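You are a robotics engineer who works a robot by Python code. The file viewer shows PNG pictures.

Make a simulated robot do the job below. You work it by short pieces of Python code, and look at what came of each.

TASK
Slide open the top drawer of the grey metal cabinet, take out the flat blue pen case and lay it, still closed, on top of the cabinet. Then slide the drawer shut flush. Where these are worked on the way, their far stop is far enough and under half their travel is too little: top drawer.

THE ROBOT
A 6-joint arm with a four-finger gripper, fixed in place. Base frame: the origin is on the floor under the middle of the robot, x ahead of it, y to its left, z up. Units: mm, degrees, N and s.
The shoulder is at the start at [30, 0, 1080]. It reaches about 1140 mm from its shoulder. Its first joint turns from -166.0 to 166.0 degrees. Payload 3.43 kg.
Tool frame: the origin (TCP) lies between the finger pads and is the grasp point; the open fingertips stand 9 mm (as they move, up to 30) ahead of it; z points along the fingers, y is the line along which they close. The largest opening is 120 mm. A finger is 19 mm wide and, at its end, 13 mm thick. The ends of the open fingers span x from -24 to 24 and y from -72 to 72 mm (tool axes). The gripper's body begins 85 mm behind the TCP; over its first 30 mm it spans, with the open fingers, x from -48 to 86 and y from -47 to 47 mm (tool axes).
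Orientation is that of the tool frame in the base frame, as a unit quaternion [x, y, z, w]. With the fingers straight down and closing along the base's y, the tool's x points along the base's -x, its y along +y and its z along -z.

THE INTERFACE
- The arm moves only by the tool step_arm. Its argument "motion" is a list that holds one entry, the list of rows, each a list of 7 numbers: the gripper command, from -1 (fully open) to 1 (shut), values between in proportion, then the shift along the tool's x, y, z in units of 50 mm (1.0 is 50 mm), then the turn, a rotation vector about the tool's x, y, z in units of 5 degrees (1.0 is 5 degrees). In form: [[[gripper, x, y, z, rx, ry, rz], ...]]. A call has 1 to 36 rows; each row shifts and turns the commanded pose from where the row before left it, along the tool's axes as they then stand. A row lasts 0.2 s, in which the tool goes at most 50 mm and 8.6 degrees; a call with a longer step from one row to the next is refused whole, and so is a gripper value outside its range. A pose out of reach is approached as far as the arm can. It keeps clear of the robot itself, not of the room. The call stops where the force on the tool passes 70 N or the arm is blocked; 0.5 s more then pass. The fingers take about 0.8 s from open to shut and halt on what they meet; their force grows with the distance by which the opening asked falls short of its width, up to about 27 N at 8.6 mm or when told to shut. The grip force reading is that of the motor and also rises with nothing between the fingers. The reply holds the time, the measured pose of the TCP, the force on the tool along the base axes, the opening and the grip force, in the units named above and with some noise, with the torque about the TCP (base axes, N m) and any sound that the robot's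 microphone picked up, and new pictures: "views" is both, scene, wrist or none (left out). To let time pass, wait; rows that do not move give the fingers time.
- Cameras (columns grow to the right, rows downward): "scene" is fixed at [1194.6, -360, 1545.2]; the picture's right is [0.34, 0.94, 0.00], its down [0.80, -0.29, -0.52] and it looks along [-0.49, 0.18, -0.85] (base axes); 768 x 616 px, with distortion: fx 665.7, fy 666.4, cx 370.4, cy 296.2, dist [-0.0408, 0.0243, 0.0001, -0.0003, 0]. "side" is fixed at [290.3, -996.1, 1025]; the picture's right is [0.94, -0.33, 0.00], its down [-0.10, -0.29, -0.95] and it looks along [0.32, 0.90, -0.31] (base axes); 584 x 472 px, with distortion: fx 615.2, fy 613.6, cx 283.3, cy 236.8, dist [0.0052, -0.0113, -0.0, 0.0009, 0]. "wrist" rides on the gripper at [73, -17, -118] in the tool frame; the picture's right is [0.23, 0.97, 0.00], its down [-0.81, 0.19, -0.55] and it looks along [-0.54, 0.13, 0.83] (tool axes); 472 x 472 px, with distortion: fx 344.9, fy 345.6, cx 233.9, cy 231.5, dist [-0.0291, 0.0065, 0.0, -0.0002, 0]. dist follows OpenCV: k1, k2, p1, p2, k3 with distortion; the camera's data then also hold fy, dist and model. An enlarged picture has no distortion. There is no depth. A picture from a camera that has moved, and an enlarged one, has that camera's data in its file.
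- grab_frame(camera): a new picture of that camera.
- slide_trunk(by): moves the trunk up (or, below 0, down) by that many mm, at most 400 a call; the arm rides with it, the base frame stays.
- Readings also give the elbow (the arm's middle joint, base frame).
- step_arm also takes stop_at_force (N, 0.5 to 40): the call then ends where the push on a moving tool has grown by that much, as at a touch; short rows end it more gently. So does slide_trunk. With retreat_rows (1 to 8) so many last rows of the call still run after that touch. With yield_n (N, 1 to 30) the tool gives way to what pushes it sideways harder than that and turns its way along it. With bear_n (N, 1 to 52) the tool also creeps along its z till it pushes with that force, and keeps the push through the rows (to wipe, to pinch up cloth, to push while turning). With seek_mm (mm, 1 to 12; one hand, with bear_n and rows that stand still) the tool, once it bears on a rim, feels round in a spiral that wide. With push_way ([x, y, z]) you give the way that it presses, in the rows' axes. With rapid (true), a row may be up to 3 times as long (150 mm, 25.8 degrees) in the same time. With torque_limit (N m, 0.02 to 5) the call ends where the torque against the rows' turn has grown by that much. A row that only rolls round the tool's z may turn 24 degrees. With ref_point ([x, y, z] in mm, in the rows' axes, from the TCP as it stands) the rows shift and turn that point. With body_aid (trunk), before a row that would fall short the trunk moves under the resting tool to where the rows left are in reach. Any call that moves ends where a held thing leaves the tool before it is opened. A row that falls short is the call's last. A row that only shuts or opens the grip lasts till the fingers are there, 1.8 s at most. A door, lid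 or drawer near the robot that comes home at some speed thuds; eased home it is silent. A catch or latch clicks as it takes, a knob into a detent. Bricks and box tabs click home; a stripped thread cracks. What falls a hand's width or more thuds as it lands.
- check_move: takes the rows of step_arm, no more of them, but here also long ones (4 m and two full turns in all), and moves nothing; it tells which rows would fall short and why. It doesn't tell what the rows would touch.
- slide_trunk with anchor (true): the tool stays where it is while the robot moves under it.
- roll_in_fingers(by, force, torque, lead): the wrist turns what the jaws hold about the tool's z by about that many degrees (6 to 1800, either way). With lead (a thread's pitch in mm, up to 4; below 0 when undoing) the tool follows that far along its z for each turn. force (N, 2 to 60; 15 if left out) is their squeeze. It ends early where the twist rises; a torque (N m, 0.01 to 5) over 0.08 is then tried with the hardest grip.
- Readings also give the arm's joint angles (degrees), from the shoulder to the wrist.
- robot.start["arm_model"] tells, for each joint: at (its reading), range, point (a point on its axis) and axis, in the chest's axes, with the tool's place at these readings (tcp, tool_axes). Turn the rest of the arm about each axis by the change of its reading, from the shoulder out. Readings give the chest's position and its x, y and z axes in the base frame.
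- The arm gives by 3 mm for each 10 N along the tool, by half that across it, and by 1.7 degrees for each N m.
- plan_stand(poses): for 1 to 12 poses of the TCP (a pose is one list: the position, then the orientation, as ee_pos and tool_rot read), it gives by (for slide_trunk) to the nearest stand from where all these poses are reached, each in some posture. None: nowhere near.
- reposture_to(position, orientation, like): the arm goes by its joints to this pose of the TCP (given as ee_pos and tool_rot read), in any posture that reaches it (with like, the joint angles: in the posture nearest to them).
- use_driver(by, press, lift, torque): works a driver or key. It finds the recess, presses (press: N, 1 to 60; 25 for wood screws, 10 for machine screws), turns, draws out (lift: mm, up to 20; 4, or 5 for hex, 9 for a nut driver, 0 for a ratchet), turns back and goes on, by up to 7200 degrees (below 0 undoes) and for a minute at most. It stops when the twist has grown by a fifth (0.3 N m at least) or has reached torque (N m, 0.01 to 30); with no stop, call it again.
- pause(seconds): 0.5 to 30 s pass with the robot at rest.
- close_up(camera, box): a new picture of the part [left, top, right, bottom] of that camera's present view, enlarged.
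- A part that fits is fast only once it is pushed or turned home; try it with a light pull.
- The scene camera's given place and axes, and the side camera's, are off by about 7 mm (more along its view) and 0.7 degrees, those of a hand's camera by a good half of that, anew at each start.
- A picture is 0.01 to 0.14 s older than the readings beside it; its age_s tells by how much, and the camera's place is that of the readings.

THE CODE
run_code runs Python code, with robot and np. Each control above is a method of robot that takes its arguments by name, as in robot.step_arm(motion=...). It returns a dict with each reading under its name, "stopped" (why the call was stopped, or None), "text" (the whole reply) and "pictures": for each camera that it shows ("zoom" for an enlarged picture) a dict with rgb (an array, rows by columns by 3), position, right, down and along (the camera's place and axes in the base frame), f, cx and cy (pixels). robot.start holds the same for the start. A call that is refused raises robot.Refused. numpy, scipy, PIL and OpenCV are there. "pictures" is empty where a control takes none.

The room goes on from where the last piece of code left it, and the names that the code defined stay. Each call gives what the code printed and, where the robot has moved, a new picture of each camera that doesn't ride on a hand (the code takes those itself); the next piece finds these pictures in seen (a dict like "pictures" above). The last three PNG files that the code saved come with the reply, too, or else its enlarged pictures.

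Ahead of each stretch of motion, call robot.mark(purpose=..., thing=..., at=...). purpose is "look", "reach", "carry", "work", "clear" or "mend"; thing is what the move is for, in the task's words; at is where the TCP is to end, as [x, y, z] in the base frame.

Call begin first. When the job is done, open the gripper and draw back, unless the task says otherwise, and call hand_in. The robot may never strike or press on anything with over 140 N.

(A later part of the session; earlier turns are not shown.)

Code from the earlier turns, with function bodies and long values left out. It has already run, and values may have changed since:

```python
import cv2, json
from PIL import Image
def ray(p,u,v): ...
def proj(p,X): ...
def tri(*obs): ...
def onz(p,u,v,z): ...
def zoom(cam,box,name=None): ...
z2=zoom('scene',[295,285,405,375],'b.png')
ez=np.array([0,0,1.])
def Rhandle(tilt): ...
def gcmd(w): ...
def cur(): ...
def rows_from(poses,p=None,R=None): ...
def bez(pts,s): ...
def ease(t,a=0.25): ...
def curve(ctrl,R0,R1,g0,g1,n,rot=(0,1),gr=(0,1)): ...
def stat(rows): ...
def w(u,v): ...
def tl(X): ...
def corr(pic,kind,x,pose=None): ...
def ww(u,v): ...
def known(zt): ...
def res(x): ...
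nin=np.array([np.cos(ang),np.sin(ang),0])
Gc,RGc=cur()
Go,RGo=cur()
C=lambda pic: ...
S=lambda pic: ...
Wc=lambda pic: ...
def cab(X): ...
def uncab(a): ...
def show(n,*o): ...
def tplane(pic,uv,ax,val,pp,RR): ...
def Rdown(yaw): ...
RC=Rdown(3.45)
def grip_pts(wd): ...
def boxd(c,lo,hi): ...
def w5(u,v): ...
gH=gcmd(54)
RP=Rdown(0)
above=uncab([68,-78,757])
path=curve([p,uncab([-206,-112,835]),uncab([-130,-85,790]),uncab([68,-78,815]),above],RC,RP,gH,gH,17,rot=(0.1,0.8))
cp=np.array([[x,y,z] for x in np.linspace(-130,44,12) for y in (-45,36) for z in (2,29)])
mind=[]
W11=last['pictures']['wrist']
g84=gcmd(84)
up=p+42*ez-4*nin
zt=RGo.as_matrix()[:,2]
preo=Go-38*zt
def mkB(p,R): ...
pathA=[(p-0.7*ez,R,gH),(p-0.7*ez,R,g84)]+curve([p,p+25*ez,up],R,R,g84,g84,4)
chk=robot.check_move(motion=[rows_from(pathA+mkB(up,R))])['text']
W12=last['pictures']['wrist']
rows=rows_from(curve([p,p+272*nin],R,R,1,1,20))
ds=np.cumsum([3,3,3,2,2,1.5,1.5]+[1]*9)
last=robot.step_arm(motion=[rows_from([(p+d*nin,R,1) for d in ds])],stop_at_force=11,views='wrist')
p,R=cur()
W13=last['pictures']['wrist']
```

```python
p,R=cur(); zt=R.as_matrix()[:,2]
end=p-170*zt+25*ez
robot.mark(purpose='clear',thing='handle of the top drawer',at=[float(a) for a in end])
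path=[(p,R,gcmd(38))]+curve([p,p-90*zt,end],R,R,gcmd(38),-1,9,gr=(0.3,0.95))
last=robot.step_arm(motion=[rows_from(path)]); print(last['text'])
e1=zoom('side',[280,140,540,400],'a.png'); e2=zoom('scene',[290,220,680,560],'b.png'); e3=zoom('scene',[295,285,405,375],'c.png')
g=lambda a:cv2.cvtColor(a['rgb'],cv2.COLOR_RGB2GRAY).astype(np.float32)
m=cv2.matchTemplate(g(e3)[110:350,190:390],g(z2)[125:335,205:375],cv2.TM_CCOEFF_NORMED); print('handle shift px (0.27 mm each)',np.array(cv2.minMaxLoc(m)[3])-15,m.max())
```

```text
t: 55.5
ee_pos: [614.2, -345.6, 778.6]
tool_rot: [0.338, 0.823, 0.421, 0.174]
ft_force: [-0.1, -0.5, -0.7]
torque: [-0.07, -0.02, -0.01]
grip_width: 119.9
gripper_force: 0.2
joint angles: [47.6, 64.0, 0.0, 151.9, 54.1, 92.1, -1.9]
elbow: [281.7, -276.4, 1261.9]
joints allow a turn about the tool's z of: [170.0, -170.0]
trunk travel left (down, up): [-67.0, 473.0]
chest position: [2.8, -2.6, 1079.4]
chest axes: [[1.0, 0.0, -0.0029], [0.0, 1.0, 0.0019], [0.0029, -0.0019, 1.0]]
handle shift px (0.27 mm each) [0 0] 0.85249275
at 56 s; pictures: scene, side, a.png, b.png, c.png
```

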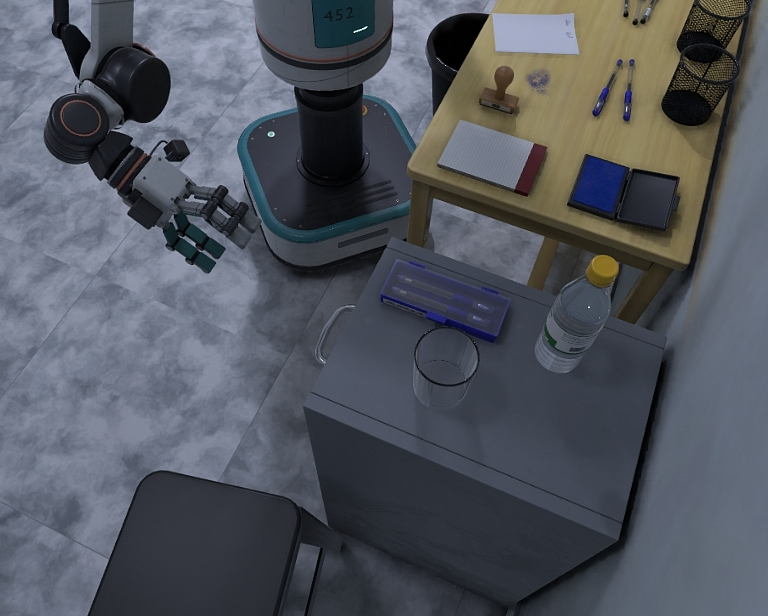

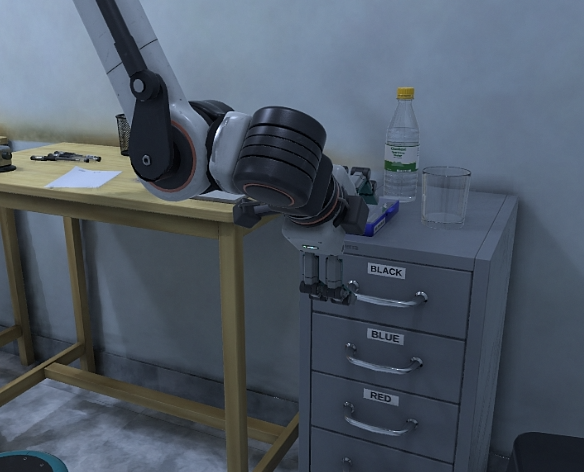

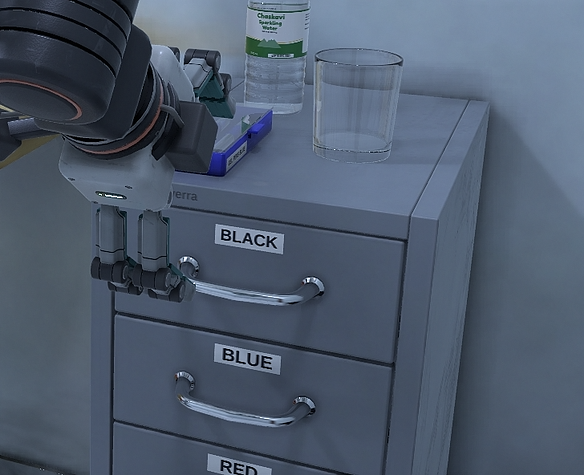

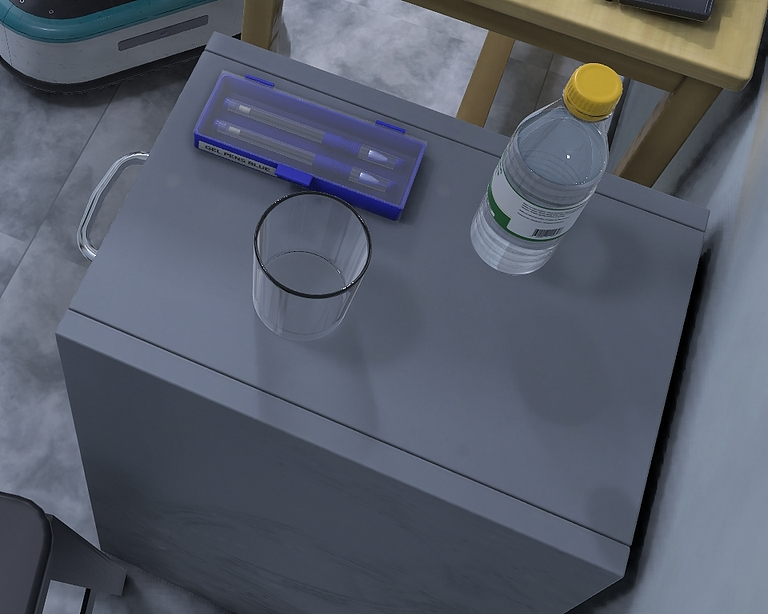

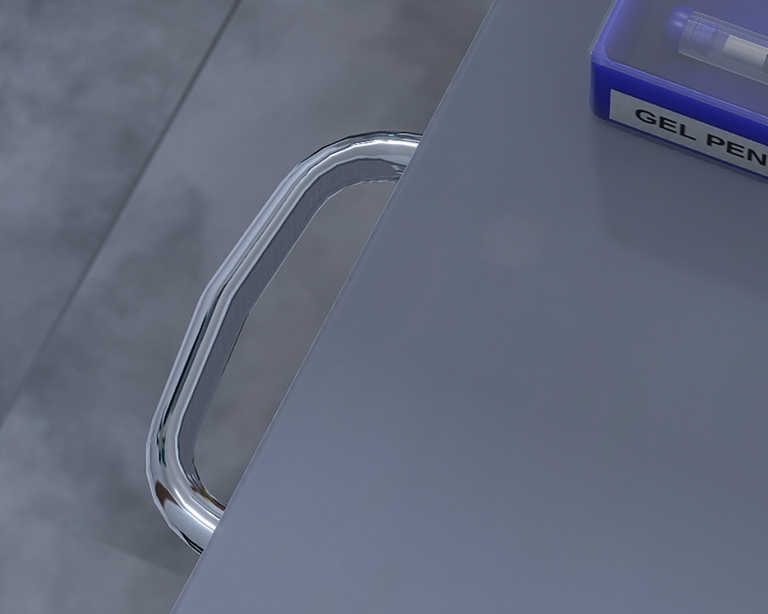

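Request:
hand_in()

```text
Handed in.
```

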